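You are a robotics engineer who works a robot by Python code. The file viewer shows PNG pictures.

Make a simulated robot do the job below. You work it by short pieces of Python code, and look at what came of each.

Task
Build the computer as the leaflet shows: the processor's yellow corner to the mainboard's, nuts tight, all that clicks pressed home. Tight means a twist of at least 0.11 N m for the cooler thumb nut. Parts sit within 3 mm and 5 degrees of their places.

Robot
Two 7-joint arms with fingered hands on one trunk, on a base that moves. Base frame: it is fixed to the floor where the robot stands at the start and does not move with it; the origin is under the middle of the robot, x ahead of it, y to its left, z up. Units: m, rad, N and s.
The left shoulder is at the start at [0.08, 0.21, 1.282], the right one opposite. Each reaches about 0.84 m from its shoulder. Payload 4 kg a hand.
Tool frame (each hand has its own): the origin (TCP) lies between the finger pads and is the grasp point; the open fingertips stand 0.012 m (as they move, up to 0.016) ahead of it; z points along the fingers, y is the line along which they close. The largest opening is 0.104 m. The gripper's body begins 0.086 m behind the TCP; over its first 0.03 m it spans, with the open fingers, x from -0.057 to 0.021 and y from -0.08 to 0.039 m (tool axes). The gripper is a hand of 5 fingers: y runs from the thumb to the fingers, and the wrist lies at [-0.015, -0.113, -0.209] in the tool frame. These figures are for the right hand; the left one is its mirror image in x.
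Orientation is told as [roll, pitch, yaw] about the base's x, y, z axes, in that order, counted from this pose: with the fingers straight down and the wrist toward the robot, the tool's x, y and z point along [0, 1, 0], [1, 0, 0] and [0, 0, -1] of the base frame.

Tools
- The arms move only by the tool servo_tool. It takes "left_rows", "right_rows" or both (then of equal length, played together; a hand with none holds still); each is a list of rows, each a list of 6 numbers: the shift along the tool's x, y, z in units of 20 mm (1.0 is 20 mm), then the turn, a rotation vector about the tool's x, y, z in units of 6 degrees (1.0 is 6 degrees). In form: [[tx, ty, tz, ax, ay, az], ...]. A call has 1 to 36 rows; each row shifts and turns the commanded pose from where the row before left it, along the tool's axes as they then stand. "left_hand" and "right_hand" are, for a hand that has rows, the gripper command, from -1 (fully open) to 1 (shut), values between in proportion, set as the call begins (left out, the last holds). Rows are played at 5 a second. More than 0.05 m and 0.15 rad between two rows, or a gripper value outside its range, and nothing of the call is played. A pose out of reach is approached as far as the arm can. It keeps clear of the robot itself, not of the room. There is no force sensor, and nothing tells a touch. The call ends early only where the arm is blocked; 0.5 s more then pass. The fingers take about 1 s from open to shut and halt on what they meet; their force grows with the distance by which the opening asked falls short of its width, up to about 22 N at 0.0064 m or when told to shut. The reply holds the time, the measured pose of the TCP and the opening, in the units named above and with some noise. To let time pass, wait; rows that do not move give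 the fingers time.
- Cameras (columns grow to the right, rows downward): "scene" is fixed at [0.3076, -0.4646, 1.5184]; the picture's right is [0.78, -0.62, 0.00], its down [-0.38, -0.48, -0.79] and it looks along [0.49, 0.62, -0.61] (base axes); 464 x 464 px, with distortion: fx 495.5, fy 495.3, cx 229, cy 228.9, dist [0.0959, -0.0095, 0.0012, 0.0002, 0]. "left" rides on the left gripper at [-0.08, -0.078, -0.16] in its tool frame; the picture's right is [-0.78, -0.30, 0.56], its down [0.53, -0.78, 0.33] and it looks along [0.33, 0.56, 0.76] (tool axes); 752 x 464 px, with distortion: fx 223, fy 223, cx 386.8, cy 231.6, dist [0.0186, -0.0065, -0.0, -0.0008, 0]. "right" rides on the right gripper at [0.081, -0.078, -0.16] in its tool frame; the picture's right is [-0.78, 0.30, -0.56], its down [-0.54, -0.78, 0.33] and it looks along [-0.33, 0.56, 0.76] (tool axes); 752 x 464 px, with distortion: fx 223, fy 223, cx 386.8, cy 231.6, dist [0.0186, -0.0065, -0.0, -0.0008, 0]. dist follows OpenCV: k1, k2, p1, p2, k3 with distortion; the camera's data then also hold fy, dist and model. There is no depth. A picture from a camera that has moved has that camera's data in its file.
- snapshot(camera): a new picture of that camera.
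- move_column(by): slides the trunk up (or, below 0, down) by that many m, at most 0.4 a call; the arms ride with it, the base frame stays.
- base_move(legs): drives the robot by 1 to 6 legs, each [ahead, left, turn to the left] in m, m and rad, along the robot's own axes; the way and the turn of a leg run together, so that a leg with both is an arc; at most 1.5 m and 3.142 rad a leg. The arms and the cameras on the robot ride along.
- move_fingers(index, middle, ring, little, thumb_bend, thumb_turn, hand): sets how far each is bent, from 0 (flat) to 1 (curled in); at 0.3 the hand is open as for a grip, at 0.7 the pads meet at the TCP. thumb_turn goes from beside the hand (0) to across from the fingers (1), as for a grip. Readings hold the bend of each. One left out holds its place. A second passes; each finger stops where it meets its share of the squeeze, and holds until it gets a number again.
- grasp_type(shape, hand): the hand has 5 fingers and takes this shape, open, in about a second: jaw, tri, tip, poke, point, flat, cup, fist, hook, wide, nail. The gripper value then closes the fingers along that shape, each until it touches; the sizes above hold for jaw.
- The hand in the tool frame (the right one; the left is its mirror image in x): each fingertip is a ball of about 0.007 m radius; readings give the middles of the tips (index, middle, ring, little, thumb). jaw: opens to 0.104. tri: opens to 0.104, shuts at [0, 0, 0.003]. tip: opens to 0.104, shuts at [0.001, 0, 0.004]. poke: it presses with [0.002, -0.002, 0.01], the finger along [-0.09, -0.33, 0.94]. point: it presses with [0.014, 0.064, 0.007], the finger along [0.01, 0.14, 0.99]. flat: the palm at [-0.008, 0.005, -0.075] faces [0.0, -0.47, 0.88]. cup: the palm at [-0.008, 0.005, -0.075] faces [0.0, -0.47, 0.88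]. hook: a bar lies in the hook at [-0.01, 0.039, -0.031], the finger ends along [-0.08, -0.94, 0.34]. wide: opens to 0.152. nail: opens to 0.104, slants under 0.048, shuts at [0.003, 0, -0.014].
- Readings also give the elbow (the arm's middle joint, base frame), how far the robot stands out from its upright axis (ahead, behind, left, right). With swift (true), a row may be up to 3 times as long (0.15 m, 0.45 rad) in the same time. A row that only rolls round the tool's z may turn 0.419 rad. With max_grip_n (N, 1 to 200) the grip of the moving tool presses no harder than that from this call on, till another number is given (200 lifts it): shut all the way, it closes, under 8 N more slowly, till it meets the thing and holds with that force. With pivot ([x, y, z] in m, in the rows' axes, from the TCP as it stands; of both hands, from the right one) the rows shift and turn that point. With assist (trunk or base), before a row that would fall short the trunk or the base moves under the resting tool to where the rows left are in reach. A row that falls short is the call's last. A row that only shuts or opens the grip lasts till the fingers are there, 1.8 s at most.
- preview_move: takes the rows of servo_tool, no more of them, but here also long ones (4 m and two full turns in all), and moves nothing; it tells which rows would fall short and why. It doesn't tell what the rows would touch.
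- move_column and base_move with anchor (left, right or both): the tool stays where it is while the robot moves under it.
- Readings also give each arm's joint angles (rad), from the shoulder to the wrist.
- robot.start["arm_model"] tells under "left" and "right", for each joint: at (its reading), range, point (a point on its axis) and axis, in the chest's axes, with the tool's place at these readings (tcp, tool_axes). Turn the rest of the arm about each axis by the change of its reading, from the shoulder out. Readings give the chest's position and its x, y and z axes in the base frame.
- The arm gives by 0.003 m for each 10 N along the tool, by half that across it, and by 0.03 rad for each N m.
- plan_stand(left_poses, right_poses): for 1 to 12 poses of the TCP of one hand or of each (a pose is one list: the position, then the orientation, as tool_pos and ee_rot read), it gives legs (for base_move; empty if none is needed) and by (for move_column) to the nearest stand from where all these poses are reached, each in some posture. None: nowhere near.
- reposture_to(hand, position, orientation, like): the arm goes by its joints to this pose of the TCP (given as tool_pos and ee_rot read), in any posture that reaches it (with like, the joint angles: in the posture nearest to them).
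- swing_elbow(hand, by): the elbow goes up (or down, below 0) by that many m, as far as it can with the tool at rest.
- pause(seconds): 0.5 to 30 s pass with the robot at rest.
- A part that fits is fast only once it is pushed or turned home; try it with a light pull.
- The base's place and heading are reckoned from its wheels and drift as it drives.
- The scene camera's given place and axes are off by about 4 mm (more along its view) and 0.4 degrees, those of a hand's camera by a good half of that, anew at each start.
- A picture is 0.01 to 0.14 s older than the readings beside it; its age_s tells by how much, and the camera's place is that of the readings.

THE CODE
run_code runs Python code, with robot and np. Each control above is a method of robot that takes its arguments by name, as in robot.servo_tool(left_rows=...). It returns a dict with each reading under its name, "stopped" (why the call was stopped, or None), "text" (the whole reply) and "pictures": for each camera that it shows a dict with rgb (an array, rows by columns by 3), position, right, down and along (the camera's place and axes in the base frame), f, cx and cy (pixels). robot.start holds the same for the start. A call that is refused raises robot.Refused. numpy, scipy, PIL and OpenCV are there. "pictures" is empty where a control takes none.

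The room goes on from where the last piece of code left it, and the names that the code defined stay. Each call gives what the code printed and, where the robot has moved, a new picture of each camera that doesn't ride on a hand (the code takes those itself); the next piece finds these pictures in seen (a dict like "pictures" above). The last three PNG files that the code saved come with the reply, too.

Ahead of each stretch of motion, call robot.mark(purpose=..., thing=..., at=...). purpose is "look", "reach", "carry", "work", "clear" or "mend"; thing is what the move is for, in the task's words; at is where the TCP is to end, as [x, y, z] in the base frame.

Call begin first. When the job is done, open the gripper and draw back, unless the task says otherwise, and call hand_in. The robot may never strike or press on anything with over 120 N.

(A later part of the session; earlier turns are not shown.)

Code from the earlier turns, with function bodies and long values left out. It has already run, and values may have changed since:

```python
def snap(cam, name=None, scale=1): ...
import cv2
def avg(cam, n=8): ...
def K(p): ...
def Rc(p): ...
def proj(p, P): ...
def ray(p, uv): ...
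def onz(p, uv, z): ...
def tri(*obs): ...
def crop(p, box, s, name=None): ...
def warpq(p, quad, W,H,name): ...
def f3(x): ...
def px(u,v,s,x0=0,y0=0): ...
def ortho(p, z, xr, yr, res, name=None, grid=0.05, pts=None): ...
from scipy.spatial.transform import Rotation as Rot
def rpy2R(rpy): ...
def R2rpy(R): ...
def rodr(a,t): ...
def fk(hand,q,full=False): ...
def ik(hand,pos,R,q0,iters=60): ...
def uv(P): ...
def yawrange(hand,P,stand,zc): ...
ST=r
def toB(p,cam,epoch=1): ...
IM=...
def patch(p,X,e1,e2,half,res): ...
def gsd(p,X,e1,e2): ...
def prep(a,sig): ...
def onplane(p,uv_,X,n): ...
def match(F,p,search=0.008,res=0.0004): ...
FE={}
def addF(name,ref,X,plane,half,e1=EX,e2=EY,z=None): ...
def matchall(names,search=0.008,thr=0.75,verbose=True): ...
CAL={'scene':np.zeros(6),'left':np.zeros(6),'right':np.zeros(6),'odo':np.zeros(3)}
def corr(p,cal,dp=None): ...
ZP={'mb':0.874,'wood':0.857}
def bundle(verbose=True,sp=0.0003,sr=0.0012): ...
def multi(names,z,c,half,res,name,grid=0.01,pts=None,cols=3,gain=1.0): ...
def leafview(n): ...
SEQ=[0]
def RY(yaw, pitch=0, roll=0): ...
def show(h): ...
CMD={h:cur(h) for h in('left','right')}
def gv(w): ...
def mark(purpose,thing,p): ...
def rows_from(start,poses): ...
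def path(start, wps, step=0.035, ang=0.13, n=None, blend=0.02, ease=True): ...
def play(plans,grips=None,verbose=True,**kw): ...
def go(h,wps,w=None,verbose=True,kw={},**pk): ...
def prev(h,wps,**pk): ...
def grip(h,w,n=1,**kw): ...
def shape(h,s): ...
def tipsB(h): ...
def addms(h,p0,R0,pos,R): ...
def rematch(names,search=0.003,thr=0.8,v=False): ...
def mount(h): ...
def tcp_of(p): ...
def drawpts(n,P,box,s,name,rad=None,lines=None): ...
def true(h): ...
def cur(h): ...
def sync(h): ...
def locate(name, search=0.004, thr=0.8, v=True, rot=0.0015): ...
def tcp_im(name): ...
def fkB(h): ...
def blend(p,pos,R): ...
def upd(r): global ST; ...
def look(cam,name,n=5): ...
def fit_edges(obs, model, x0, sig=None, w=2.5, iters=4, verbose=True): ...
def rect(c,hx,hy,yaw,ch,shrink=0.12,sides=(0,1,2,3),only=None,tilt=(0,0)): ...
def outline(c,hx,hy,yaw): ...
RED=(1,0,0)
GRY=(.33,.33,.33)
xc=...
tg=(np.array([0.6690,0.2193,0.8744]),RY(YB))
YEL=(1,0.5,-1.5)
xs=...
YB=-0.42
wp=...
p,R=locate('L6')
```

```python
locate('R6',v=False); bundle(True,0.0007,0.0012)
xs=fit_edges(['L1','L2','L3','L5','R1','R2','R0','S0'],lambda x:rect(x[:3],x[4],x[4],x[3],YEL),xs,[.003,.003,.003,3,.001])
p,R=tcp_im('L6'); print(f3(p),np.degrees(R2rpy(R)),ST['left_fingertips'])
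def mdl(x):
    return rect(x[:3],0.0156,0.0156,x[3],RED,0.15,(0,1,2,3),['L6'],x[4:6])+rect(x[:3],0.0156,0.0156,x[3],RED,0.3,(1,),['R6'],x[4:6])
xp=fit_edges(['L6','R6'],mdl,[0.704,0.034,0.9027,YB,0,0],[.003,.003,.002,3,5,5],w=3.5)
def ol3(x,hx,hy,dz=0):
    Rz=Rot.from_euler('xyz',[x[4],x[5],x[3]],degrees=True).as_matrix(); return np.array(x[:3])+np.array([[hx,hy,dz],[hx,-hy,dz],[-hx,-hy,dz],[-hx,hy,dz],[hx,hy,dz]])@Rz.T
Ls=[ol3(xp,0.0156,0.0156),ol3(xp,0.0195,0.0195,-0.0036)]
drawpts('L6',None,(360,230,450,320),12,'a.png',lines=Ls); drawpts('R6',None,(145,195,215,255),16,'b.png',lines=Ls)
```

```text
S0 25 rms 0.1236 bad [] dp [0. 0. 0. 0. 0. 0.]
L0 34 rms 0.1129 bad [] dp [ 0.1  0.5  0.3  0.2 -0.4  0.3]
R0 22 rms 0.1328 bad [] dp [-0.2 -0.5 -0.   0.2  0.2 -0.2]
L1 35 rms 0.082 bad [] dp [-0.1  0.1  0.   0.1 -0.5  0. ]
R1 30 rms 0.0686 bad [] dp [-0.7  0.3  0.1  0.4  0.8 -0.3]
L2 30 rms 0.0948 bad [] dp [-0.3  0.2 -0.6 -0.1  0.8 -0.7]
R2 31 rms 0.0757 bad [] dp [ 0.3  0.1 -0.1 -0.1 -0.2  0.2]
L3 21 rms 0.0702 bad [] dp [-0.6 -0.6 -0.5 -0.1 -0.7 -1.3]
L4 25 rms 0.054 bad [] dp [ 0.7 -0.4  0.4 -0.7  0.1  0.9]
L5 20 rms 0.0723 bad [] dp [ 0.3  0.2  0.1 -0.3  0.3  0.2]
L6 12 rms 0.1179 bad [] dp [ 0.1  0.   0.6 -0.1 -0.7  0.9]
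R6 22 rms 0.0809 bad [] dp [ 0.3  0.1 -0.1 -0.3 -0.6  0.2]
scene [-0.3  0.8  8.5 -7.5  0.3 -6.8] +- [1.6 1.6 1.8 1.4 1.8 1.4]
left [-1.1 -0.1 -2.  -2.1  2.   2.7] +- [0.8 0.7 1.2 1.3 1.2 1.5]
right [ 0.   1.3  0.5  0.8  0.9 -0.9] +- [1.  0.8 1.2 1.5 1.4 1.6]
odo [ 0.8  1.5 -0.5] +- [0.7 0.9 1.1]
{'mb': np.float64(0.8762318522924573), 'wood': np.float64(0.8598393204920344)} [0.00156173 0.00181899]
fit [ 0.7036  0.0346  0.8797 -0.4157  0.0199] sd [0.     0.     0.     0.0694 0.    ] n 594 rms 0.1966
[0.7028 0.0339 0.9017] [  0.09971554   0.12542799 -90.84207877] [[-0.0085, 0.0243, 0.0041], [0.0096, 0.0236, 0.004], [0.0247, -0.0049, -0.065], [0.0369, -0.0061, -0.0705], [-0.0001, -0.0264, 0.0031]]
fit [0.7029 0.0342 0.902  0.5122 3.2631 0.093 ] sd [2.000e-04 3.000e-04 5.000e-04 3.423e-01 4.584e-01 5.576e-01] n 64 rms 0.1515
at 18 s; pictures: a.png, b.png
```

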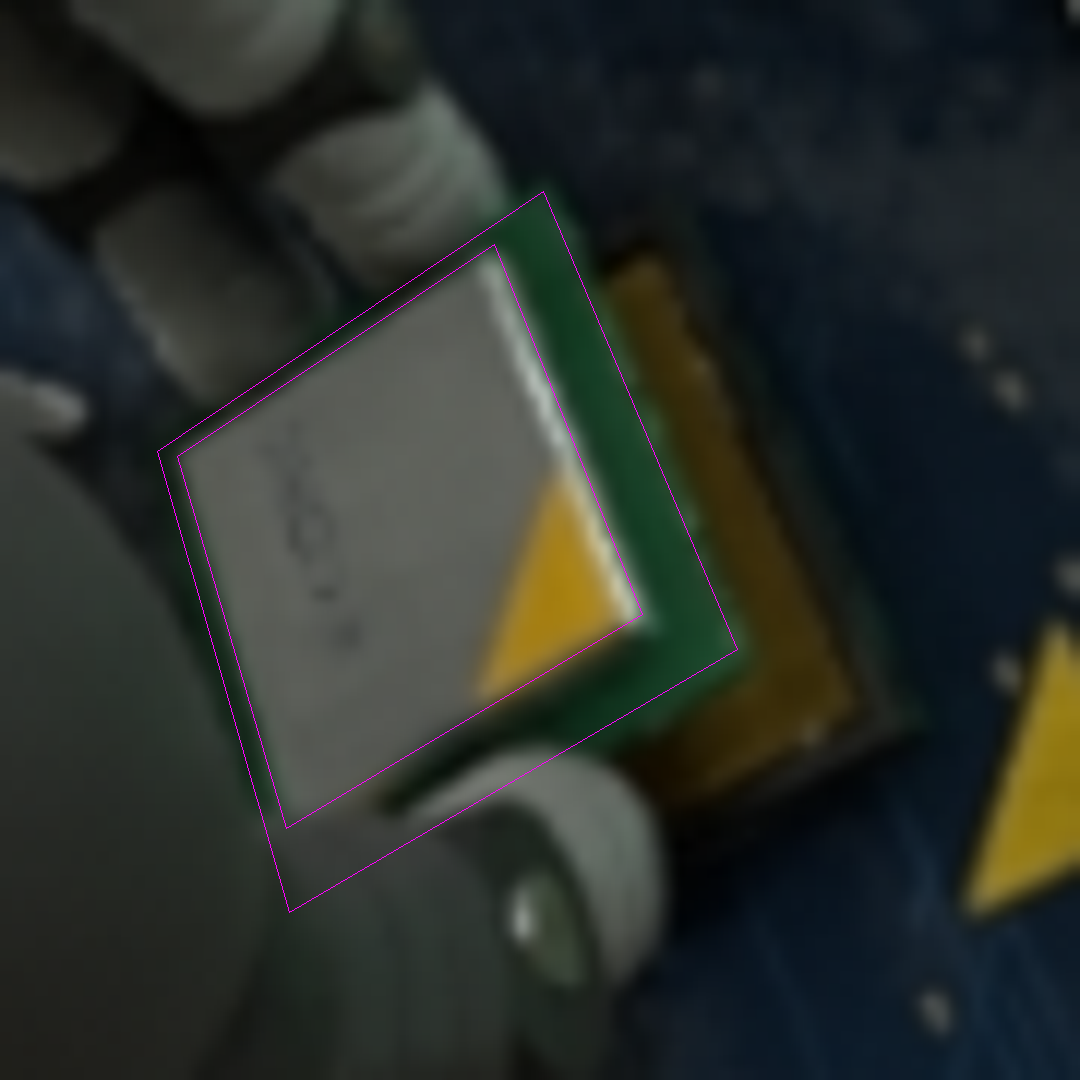

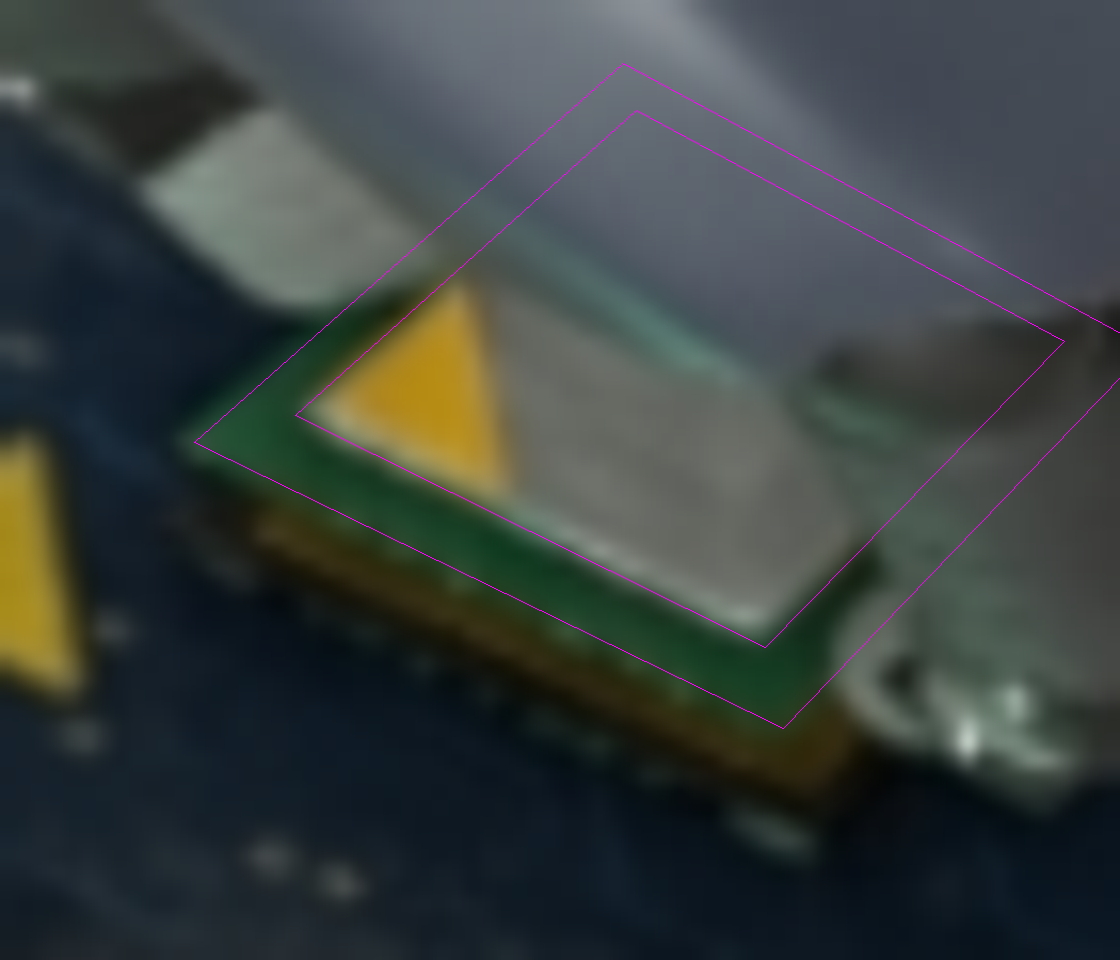

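```python
def rel(h,d=(0,0,0),yaw=0,base=None):
    p,R=base or CMD[h]; return (p+np.array(d,float),Rot.from_euler('z',yaw,degrees=True).as_matrix()@R)
go('left',[rel('left',(0.0007,0.0001,-0.0100),-0.9)],step=0.004)
look('left','L7'); p,R=locate('L7',v=False); print(f3(p),np.degrees(R2rpy(R)))
look('right','R7'); locate('R7',v=False)
def mdl(x):
    return rect(x[:3],0.0156,0.0156,x[3],RED,0.15,(0,1,2,3),['L7'],x[4:6])+rect(x[:3],0.0156,0.0156,x[3],RED,0.3,(1,),['R7'],x[4:6])
xp=fit_edges(['L7','R7'],mdl,[0.7036,0.0343,0.892,YB,3,0],[.003,.003,.002,3,5,5],w=3.)
if abs(xp[0]-xs[0])<0.0007 and abs(xp[1]-xs[1])<0.0008:
    mark('clear','processor',CMD['left'][0])
    grip('left',0.048,2)
look('left','L8'); locate('L8',v=False); look('right','R8'); locate('R8',v=False)
crop(IM['L8'],(350,220,460,330),10,'a.png'); crop(IM['R8'],(145,195,215,255),16,'b.png')
```

```text
left pos [0.7034 0.0342 0.8933] rpy [ 1.200e-01 -1.000e-02 -9.138e+01] w 0.0341 cmd-meas [ 1.6  0.2 -0.3] [0.01 0.12 0.06] t 19.4
[0.7037 0.0334 0.8925] [ 1.24915531e-01 -1.43433580e-02 -9.13332360e+01]
fit [ 0.7036  0.0339  0.8932 -0.0708  3.2523  0.6315] sd [2.000e-04 3.000e-04 5.000e-04 3.542e-01 4.690e-01 5.466e-01] n 62 rms 0.1587
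left pos [0.7025 0.0336 0.8924] rpy [ 1.000e-01  8.000e-02 -9.129e+01] w 0.0481 cmd-meas [2.5 0.9 0.6] [-0.07  0.11 -0.03] t 21.0
at 21 s; pictures: scene, a.png, b.png
```

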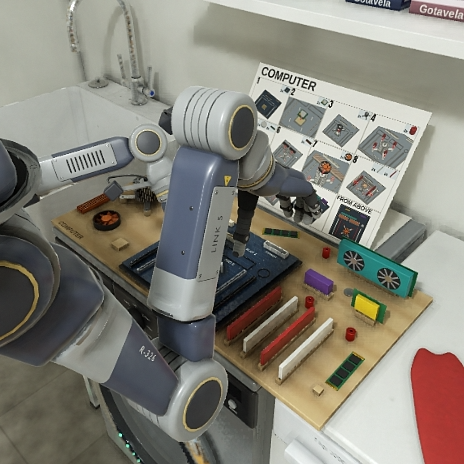

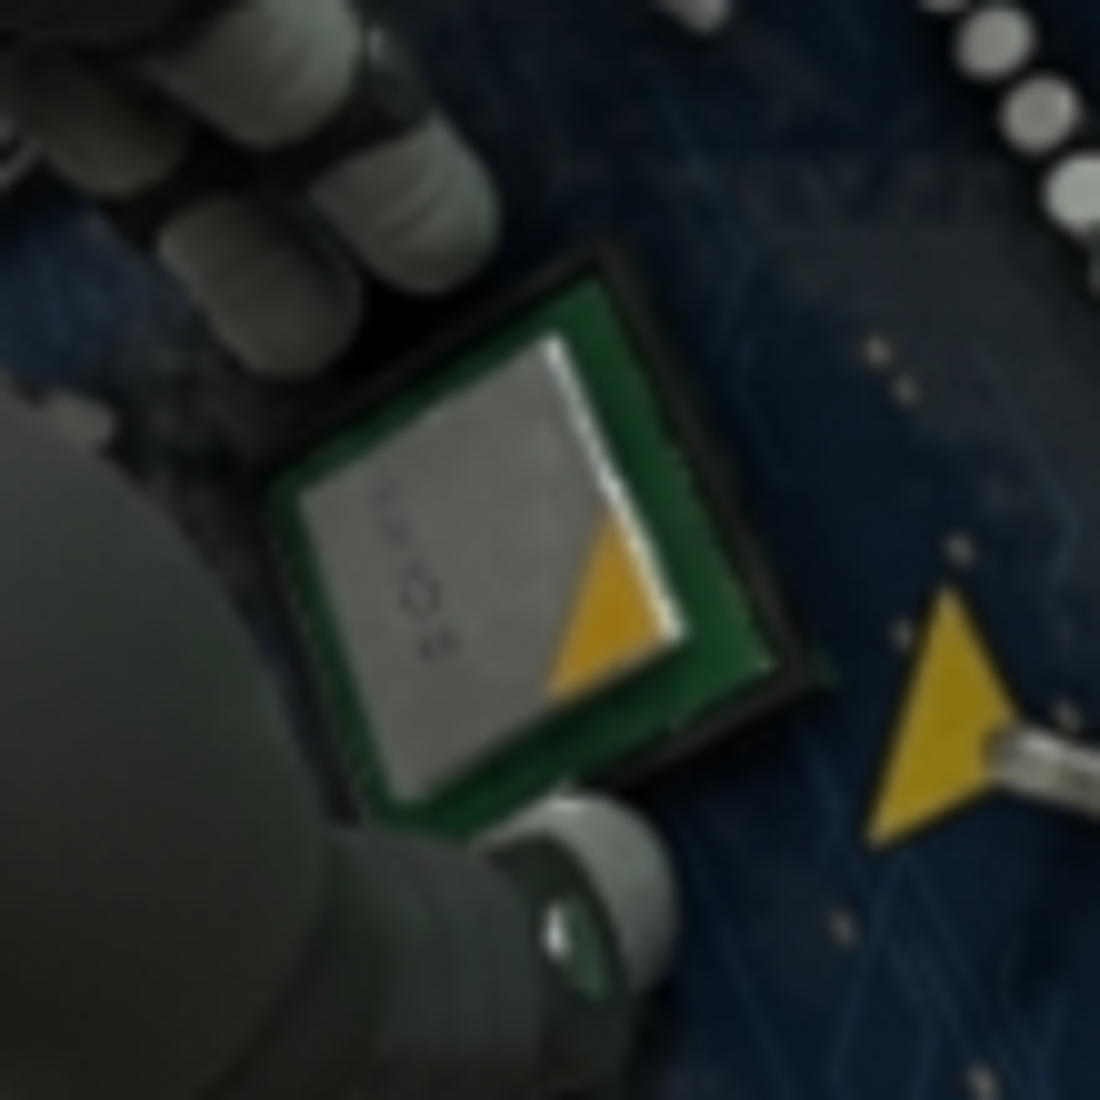

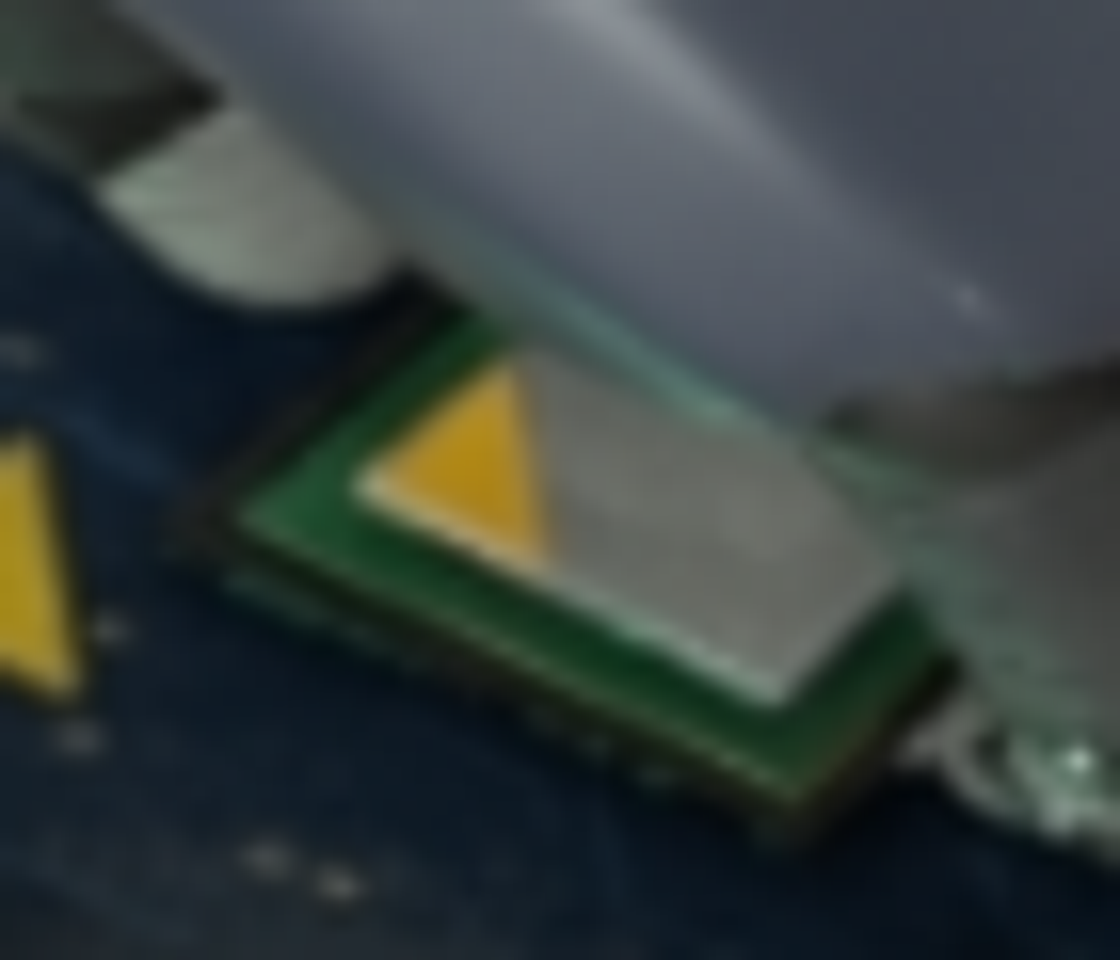

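```python
FE['sock']['gone']=SEQ[0]-3
def mdl(x):
    return rect(x[:3],0.0156,0.0156,x[3],RED,0.15,(0,1,2,3),['L8'],x[4:6])+rect(x[:3],0.0156,0.0156,x[3],RED,0.3,(1,),['R8'],x[4:6])
xp=fit_edges(['L8','R8'],mdl,[0.7036,0.0343,0.885,YB,0,0],[.003,.003,.002,3,5,5],w=3.)
multi(['L1','R2','S0','L0'],0.876,(0.812,0.305),0.075,0.0002,'a.png',cols=2,gain=1.2)
crop(IM['S0'],(110,160,190,230),14,'b.png'); crop(IM['R2'],(0,0,130,100),9,'c.png')
```

```text
fit [ 0.7036  0.0347  0.8845 -0.3527  1.5445  0.2786] sd [2.000e-04 3.000e-04 6.000e-04 3.534e-01 5.422e-01 5.937e-01] n 64 rms 0.1692
at 21 s; pictures: a.png, b.png, c.png
```

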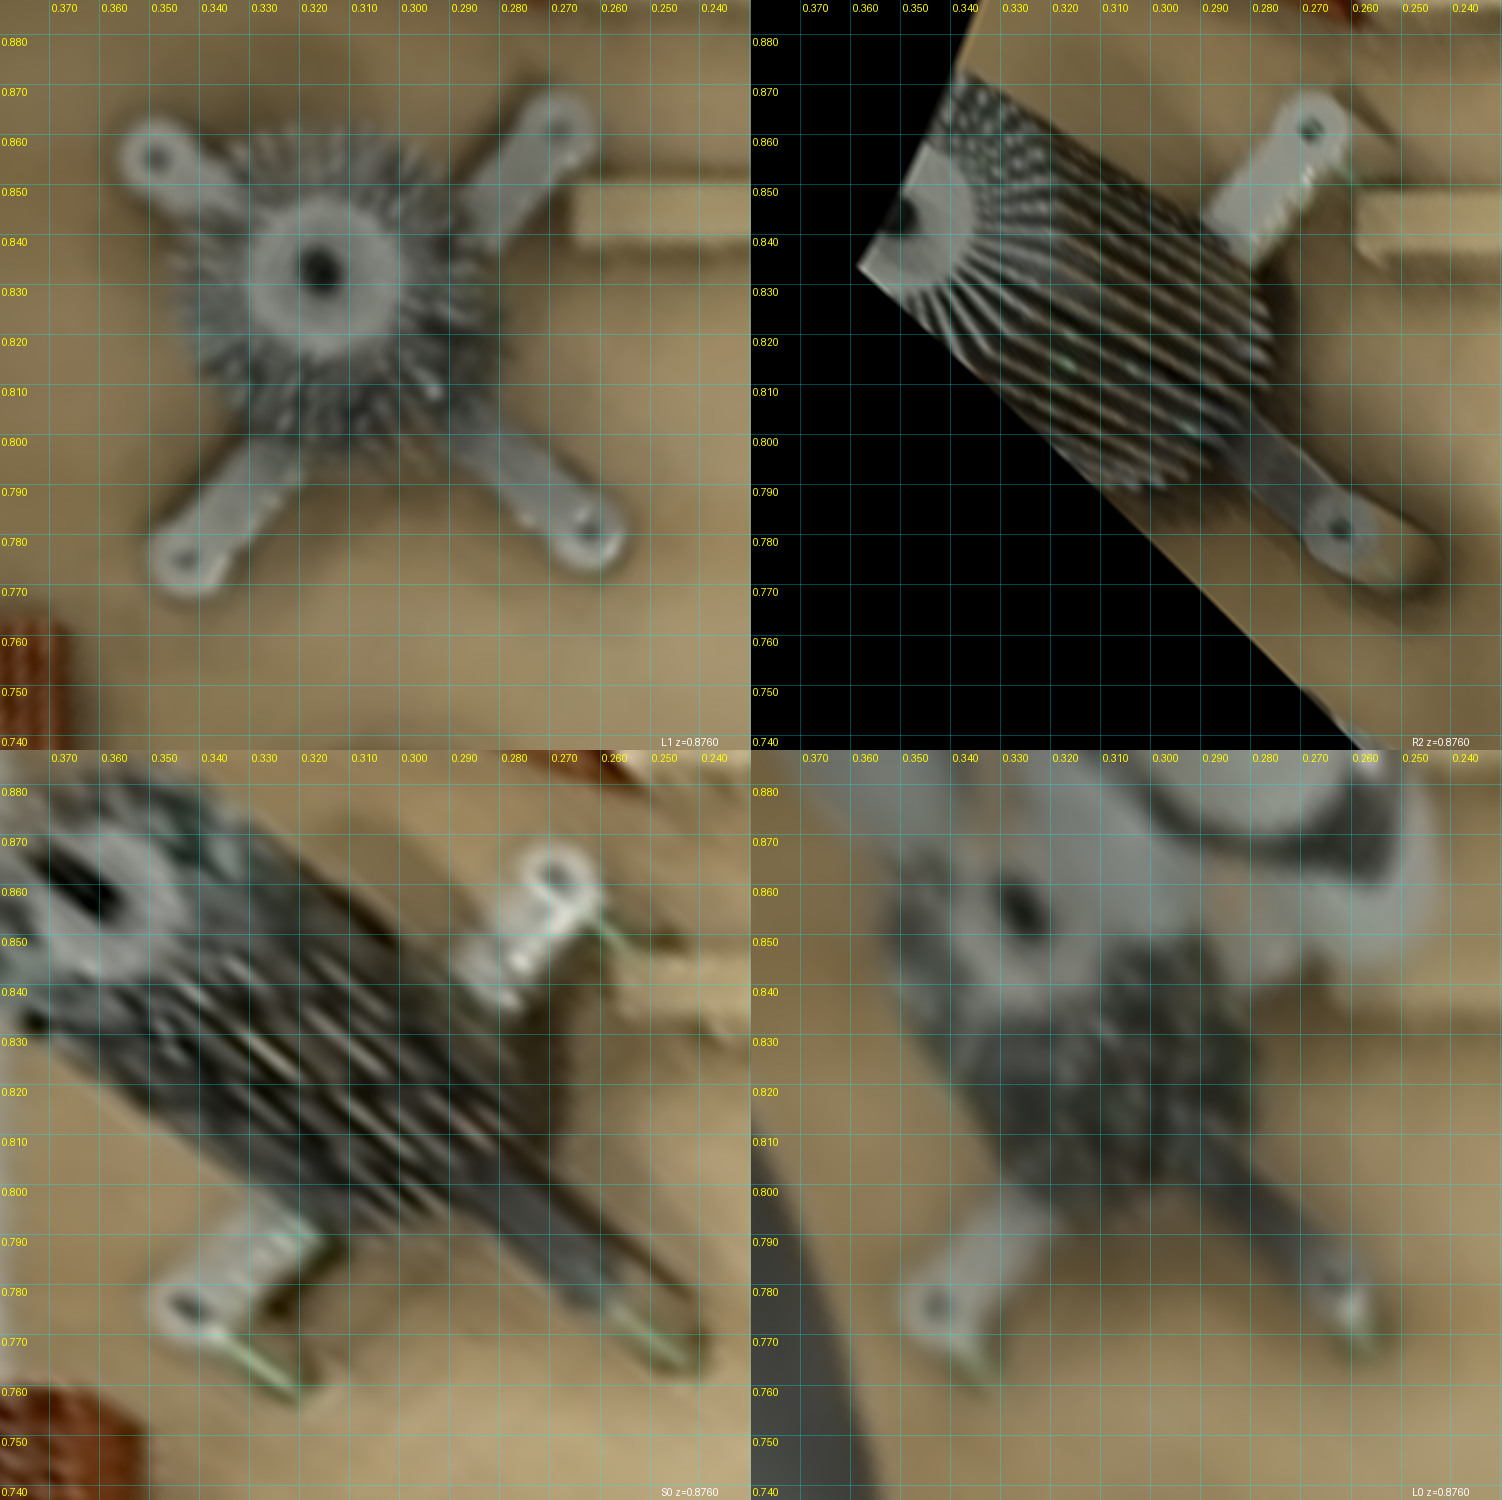

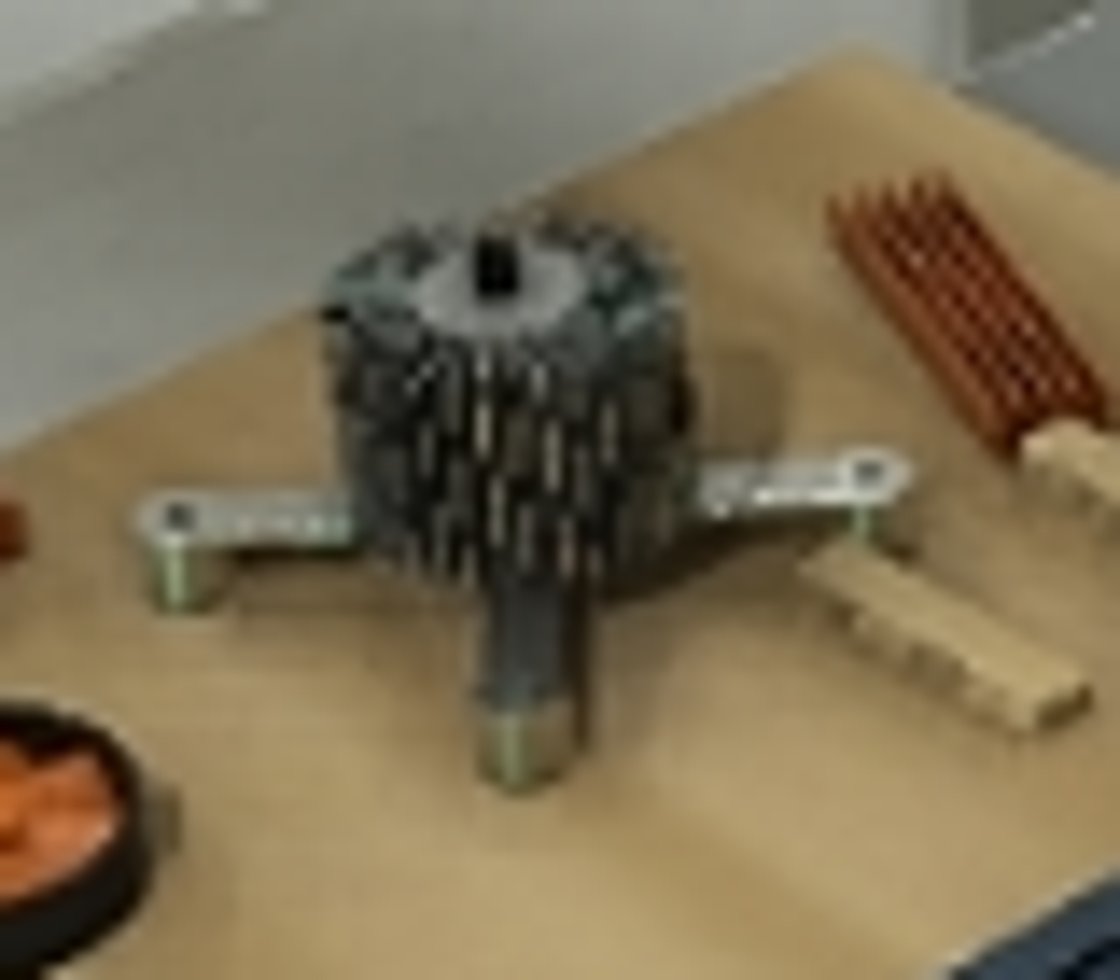

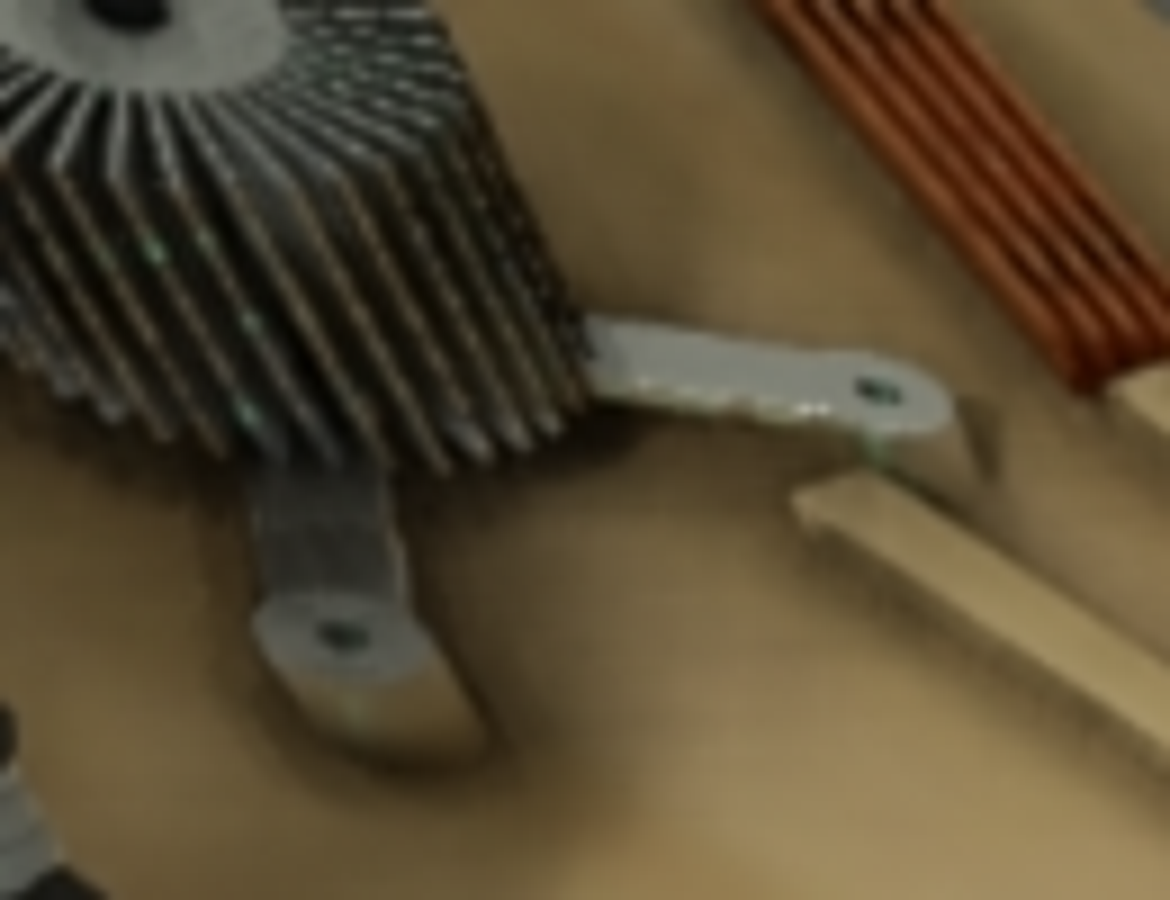

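```python
mark('work','processor',[0.7036,0.0346,0.896])
go('left',[rel('left',(0,0.0006,0.009))],step=0.009,verbose=False)
c=CMD['left']
play({'left':[c]*2+path(c,[rel('left',(0,0,-0.0115))],step=0.004)},{'left':gv(0.0)},max_grip_n=200)
look('left','L9'); p,R=locate('L9',v=False); print(f3(p),np.degrees(R2rpy(R)),ST['left_fingertips'])
crop(IM['L9'],(350,220,460,330),8,'a.png')
```

```text
left pos [0.7032 0.0332 0.8973] rpy [ 6.00e-02 -4.70e-01 -9.18e+01] w 0.0 cmd-meas [ 1.8  1.9 -6.8] [0.47 0.05 0.48] t 25.1
[0.7032 0.0339 0.8971] [ 5.67844200e-02 -4.55252689e-01 -9.17760459e+01] [[-0.0043, 0.003, 0.0042], [0.01, -0.0001, 0.0032], [0.0249, -0.0049, -0.0649], [0.0376, -0.0067, -0.07], [0.0016, -0.0015, 0.0013]]
at 25 s; pictures: scene, a.png
```

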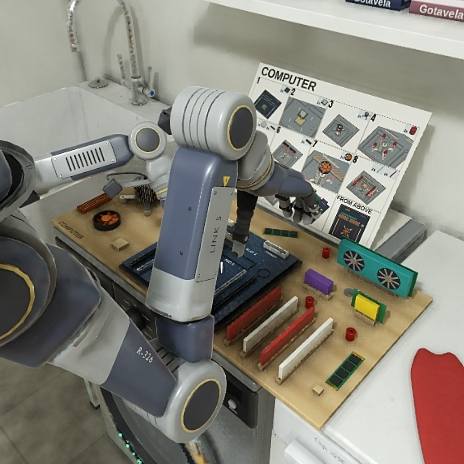

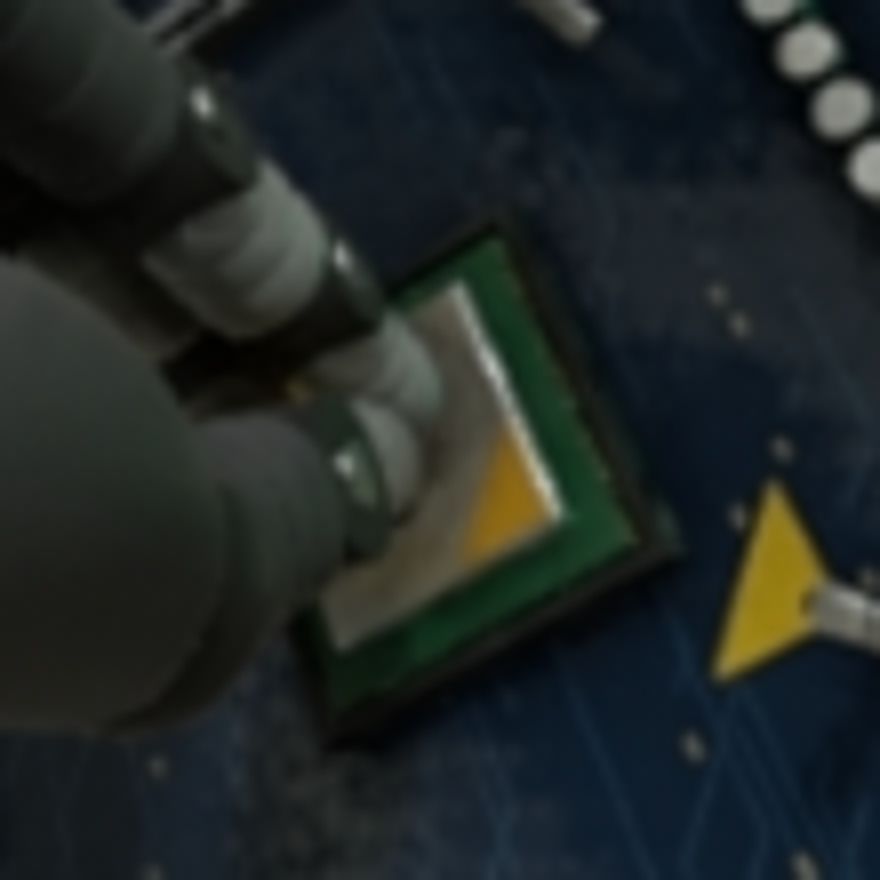

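```python
def resync(h,name):
    # shift my record of the commanded pose by (true - commanded) seen in a free-air picture
    p,R=tcp_im(name); c,Rc_=IM[name]['cmd'][h]; dR=R@Rc_.T
    print('resync',np.round((p-c)*1e3,1),np.round(np.degrees(Rot.from_matrix(dR).as_rotvec()),2))
    CMD[h]=(CMD[h][0]+(p-c),dR@CMD[h][1])
    IM[name]['cmd']=dict(IM[name]['cmd']); IM[name]['cmd'][h]=(p,R)
def mdl(x):
    return rect(x[:3],0.0156,0.0156,x[3],RED,0.15,(0,1,2,3),['L9'],x[4:6])
resync('left','L8')
mark('reach','cooler',[0.818,0.3053,0.905])
wp=[((0.7036,0.034,0.93),RY(-90)),((0.72,0.08,0.965),RY(-75)),((0.81,0.285,0.965),RY(0)),((0.818,0.3053,0.94),RY(4.3))]
c=CMD['left']
go('left',[rel('left',(0,0,0.012))],step=0.012,verbose=False)
go('left',wp,w=0.080,step=0.035,ang=0.12)
look('left','L10'); p,R=locate('L10'); print(f3(p),np.degrees(R2rpy(R)))
look('right','R10'); locate('R10',v=False); look('scene','S10')
crop(IM['L10'],(250,100,650,400),4,'a.png')
multi(['L10','R10'],0.876,(0.812,0.305),0.075,0.0002,'b.png',cols=2,gain=1.2)
```

```text
resync [-1.5 -0.4 -0.9] [ 0.09 -0.11  0.05]
left pos [0.8192 0.3046 0.9386] rpy [-0.21  0.16  3.74] w 0.0797 cmd-meas [-1.2  0.7  1.4] [ 0.22 -0.14  0.56] t 29.7
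L10  slot2(0.95 -0.6 -0.6) ssdFa(0.88 -1.1 0.6) lf00(0.95 -0.5 -1.2) d12(0.82 -1.2 -0.3)
L10 4 dp [ 0.1  1.3  0.5 -1.  -0.4 -0.5] rms 0.2901
[0.8194 0.3057 0.9391] [-0.26278909  0.13892379  3.71555291]
at 30 s; pictures: scene, a.png, b.png
```

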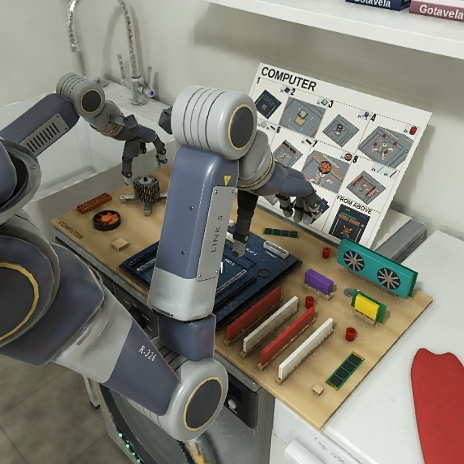

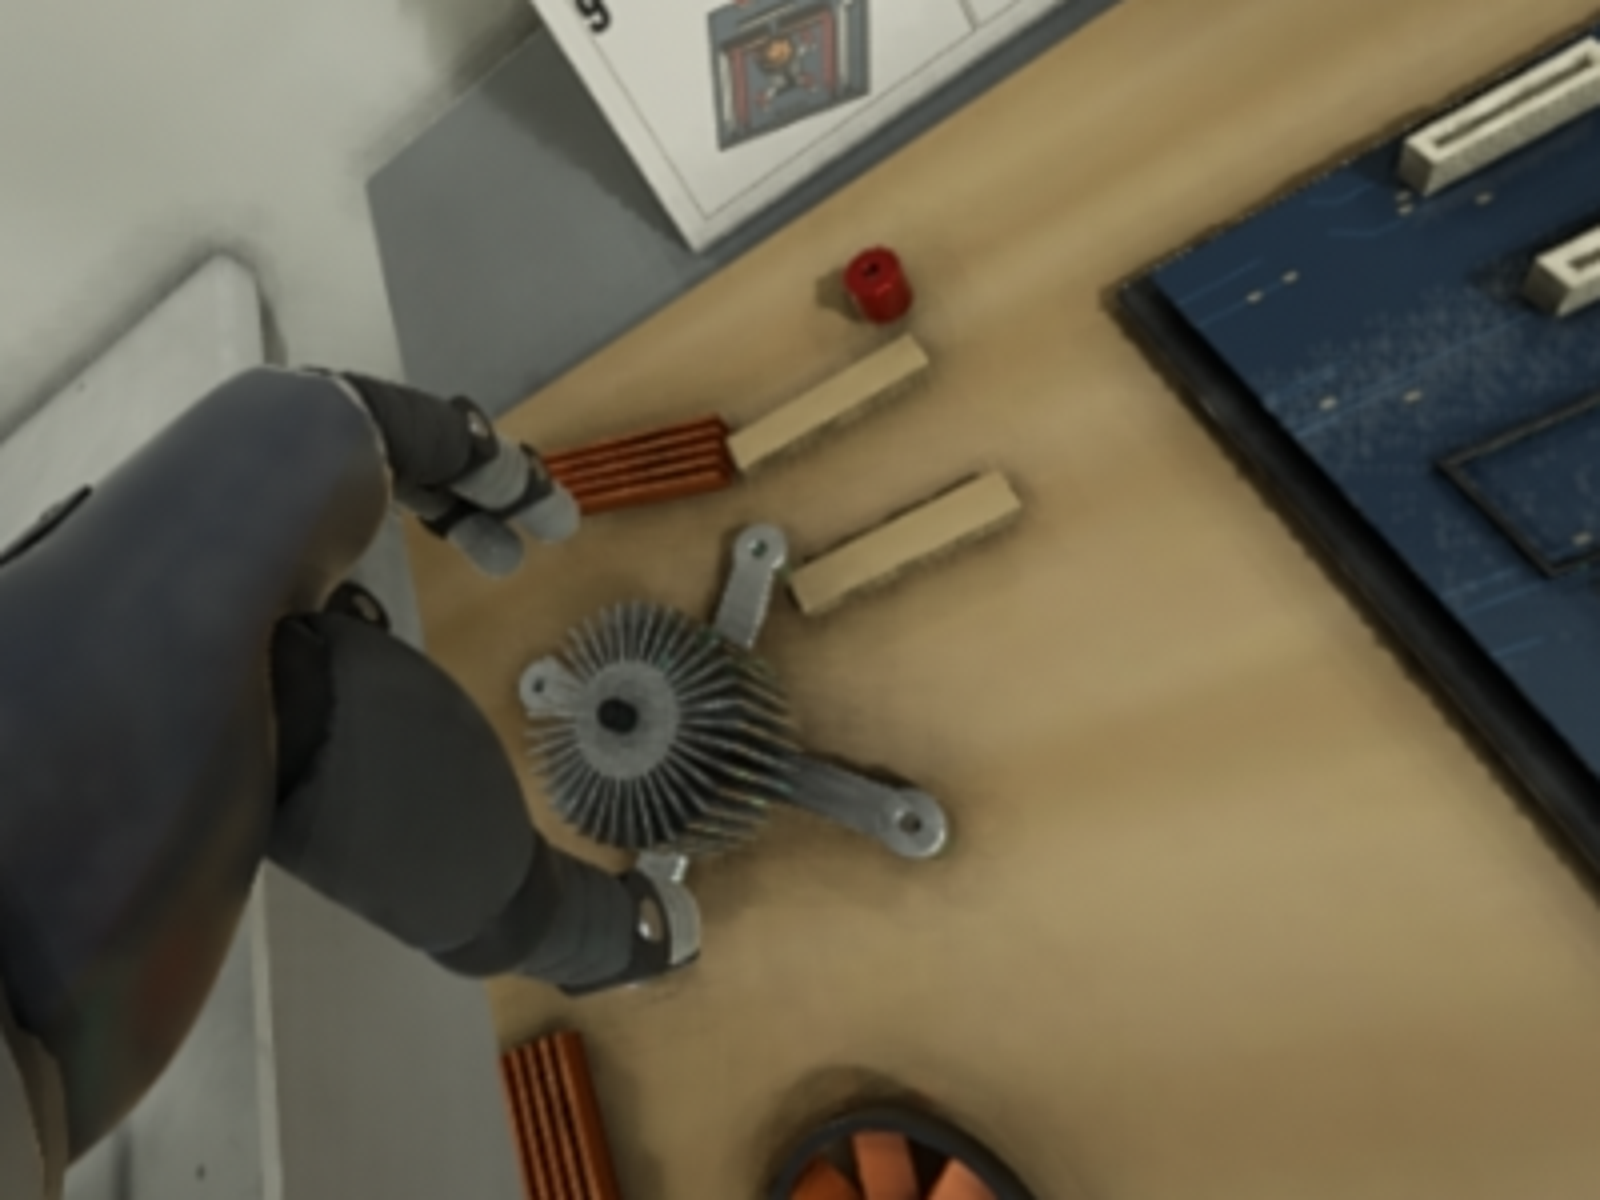

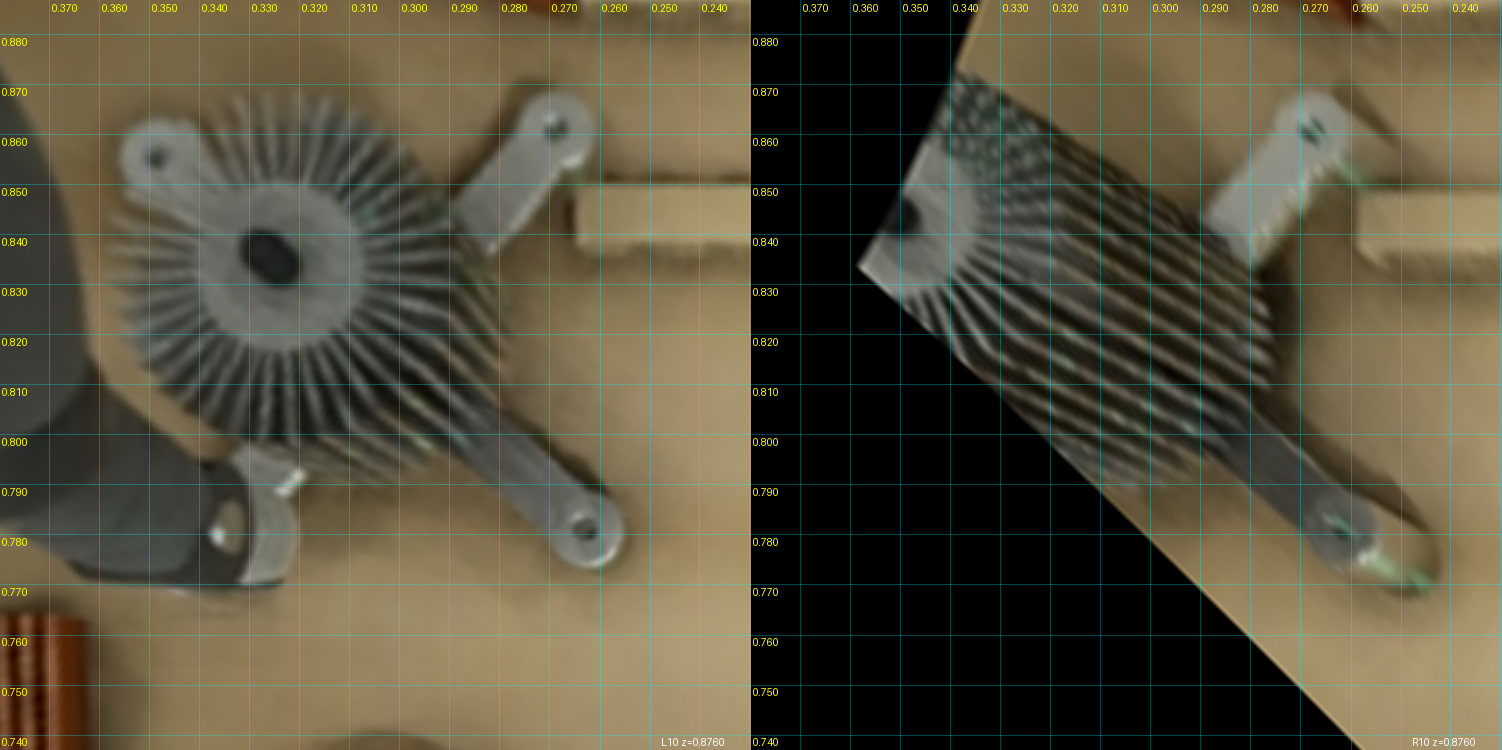

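```python
def autodots(name,ur,vr,maxn=12,excl=()):
    res=0.0003; p=IM[name]; z=ZP['mb']
    us=np.arange(ur[0],ur[1],res); vs=np.arange(vr[0],vr[1],res); A,B=np.meshgrid(us,vs,indexing='ij')
    w=proj(p,np.stack([A.ravel(),B.ravel(),np.full(A.size,z)],1)).reshape(len(us),len(vs),2).astype(np.float32)
    g=cv2.remap(p['rgb'].astype(np.float32),w[...,0],w[...,1],cv2.INTER_CUBIC)
    r=g[...,0]; d=cv2.GaussianBlur(r,(0,0),2.2)-cv2.GaussianBlur(r,(0,0),6)
    bg=cv2.medianBlur(np.clip(g,0,255).astype(np.uint8),21).astype(float)
    mx=(d==cv2.dilate(d,np.ones((15,15))))&(d>8)&(bg[...,2]>bg[...,0]*1.35)
    out=[]
    for i,j in sorted(zip(*np.nonzero(mx)),key=lambda t:-d[t]):
        if min(i,j)<16 or i>len(us)-17 or j>len(vs)-17: continue
        win=r[i-14:i+15,j-14:j+15]; 
        if (win>bg[i,j,0]+0.5*(r[i,j]-bg[i,j,0])).sum()>130: continue
        X=np.array([us[i],vs[j],z])
        if any(np.linalg.norm(F['X']-X)<0.005 for F in FE.values()): continue
        nm='a%d'%len(FE); addF(nm,name,X,'mb',0.004); out.append((nm,f3(X[:2]).tolist()))
        if len(out)>=maxn: break
    return out
print(autodots('L10',(0.812,0.875),(0.112,0.156)))
addF('bar1','L10',(0.8437,0.207,0.868),'bar',0.011); addF('bar2','L10',(0.8925,0.207,0.868),'bar',0.0095)
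rematch(['L1','R1','R2','R10','L2','L3','L4','L0','R0','L10'],0.003,0.8); bundle(False,0.0007,0.0012)
print(ZP,CAL['left']*1e3,f3(FE['bar1']['X']),list(FE['bar1']['obs']))
resync('left','L10')
go('left',[((0.8181,0.3057,0.904),RY(4.2))],step=0.012)
grip('left',0.0)
print(ST['left_fingertips'])
look('left','L11'); p,R=locate('L11'); print(f3(p),np.degrees(R2rpy(R)))
multi(['L11','L10'],0.876,(0.812,0.305),0.075,0.0002,'b.png',cols=2,gain=1.2)
# studs
xs=fit_edges(['L1','L2','L3','L5','R1','R2','R0','S0'],lambda x:rect(x[:3],x[4],x[4],x[3],YEL),xs,[.003,.003,.003,3,.001])
def vline(c,r,z0,z1,n,ch=GRY):
    d=np.r_[c[:2]-IM[n]['position'][:2],0]; d/=np.linalg.norm(d); t=np.array([-d[1],d[0],0])
    return [(np.r_[c[:2],z0]+s*t*r,np.r_[c[:2],z1]+s*t*r,ch,s*t,[n]) for s in(1,-1)]
STUD={}
for k,(a_,b_) in {'NL':(-1,1),'NR':(-1,-1),'FL':(1,1),'FR':(1,-1)}.items():
    c=np.array(xs[:3])+Rot.from_euler('z',xs[3],degrees=True).apply([0.04*a_,0.04*b_,0])
    ns=['L2','L3','L5','R0','R2','S0']+(['L6','L8'] if k!='FR' else [])
    x=fit_edges(ns,lambda x:sum([vline(x,x[2],ZP['mb']+0.003,ZP['mb']+(0.012 if k=='NL' else 0.022),n) for n in ns],[]),[c[0],c[1],0.002],[.002,.002,.0005],w=1.5)
    STUD[k]=x[:2]; print(k,np.round((x[:2]-c[:2])*1e3,2))
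```

```text
[('a46', [0.8285, 0.1474]), ('a47', [0.8582, 0.1435]), ('a48', [0.8585, 0.136]), ('a49', [0.8225, 0.1363]), ('a50', [0.8345, 0.1435])]
{'mb': np.float64(0.8765794665376946), 'wood': np.float64(0.8599909825160024)} [-1.30890905  0.06291402 -2.01207503 -2.76490394  1.67100994  2.57597233] [0.8439 0.2065 0.8678] ['L10', 'L1', 'R10', 'L0']
resync [ 1.4 -0.2 -1.1] [-0.23  0.11 -0.56]
left pos [0.8179 0.3063 0.9048] rpy [ 0.15 -0.17  4.21] w 0.0797 cmd-meas [ 0.2 -0.6 -0.8] [-0.16  0.15 -0.01] t 31.0
left pos [0.8187 0.3057 0.9049] rpy [ 0.14 -0.18  4.21] w 0.0559 cmd-meas [-0.6 -0.  -0.9] [-0.16  0.17 -0.01] t 32.5
[[-0.0075, 0.0342, 0.0041], [0.0094, 0.0347, 0.0041], [0.0244, -0.0071, -0.0546], [0.0362, -0.0083, -0.0611], [0.0003, -0.0365, 0.0031]]
L11  lf00(0.95 0.4 -0.0) d12(0.87 0.1 0.1) a46(0.93 0.5 0.1) a47(0.99 0.4 0.0) a48(0.98 0.6 0.0) a49(0.84 0.4 0.1) bar1(0.92 0.7 0.2) bar2(0.88 0.4 0.4)
L11 8 dp [-0.4 -0.2 -0.4  0.  -0.2 -0.5] rms 0.1218
[0.8185 0.3055 0.9045] [ 0.14500506 -0.2035401   4.1812304 ]
fit [ 0.7034  0.0346  0.88   -0.46    0.0199] sd [0.     0.     0.     0.0694 0.    ] n 594 rms 0.1924
fit [0.6638 0.0751 0.002 ] sd [0.0001 0.0001 0.    ] n 39 rms 0.2182
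NL [0.07 0.19]
fit [ 0.6631 -0.005   0.002 ] sd [0.0001 0.0001 0.    ] n 125 rms 0.1502
NR [-0.05  0.14]
fit [0.7438 0.0743 0.0021] sd [0.0001 0.0001 0.    ] n 95 rms 0.2134
FL [0.04 0.09]
fit [ 0.7432 -0.0058  0.0021] sd [0.0001 0.0001 0.    ] n 87 rms 0.15
FR [ 0.08 -0.04]
at 33 s; pictures: scene, b.png
```

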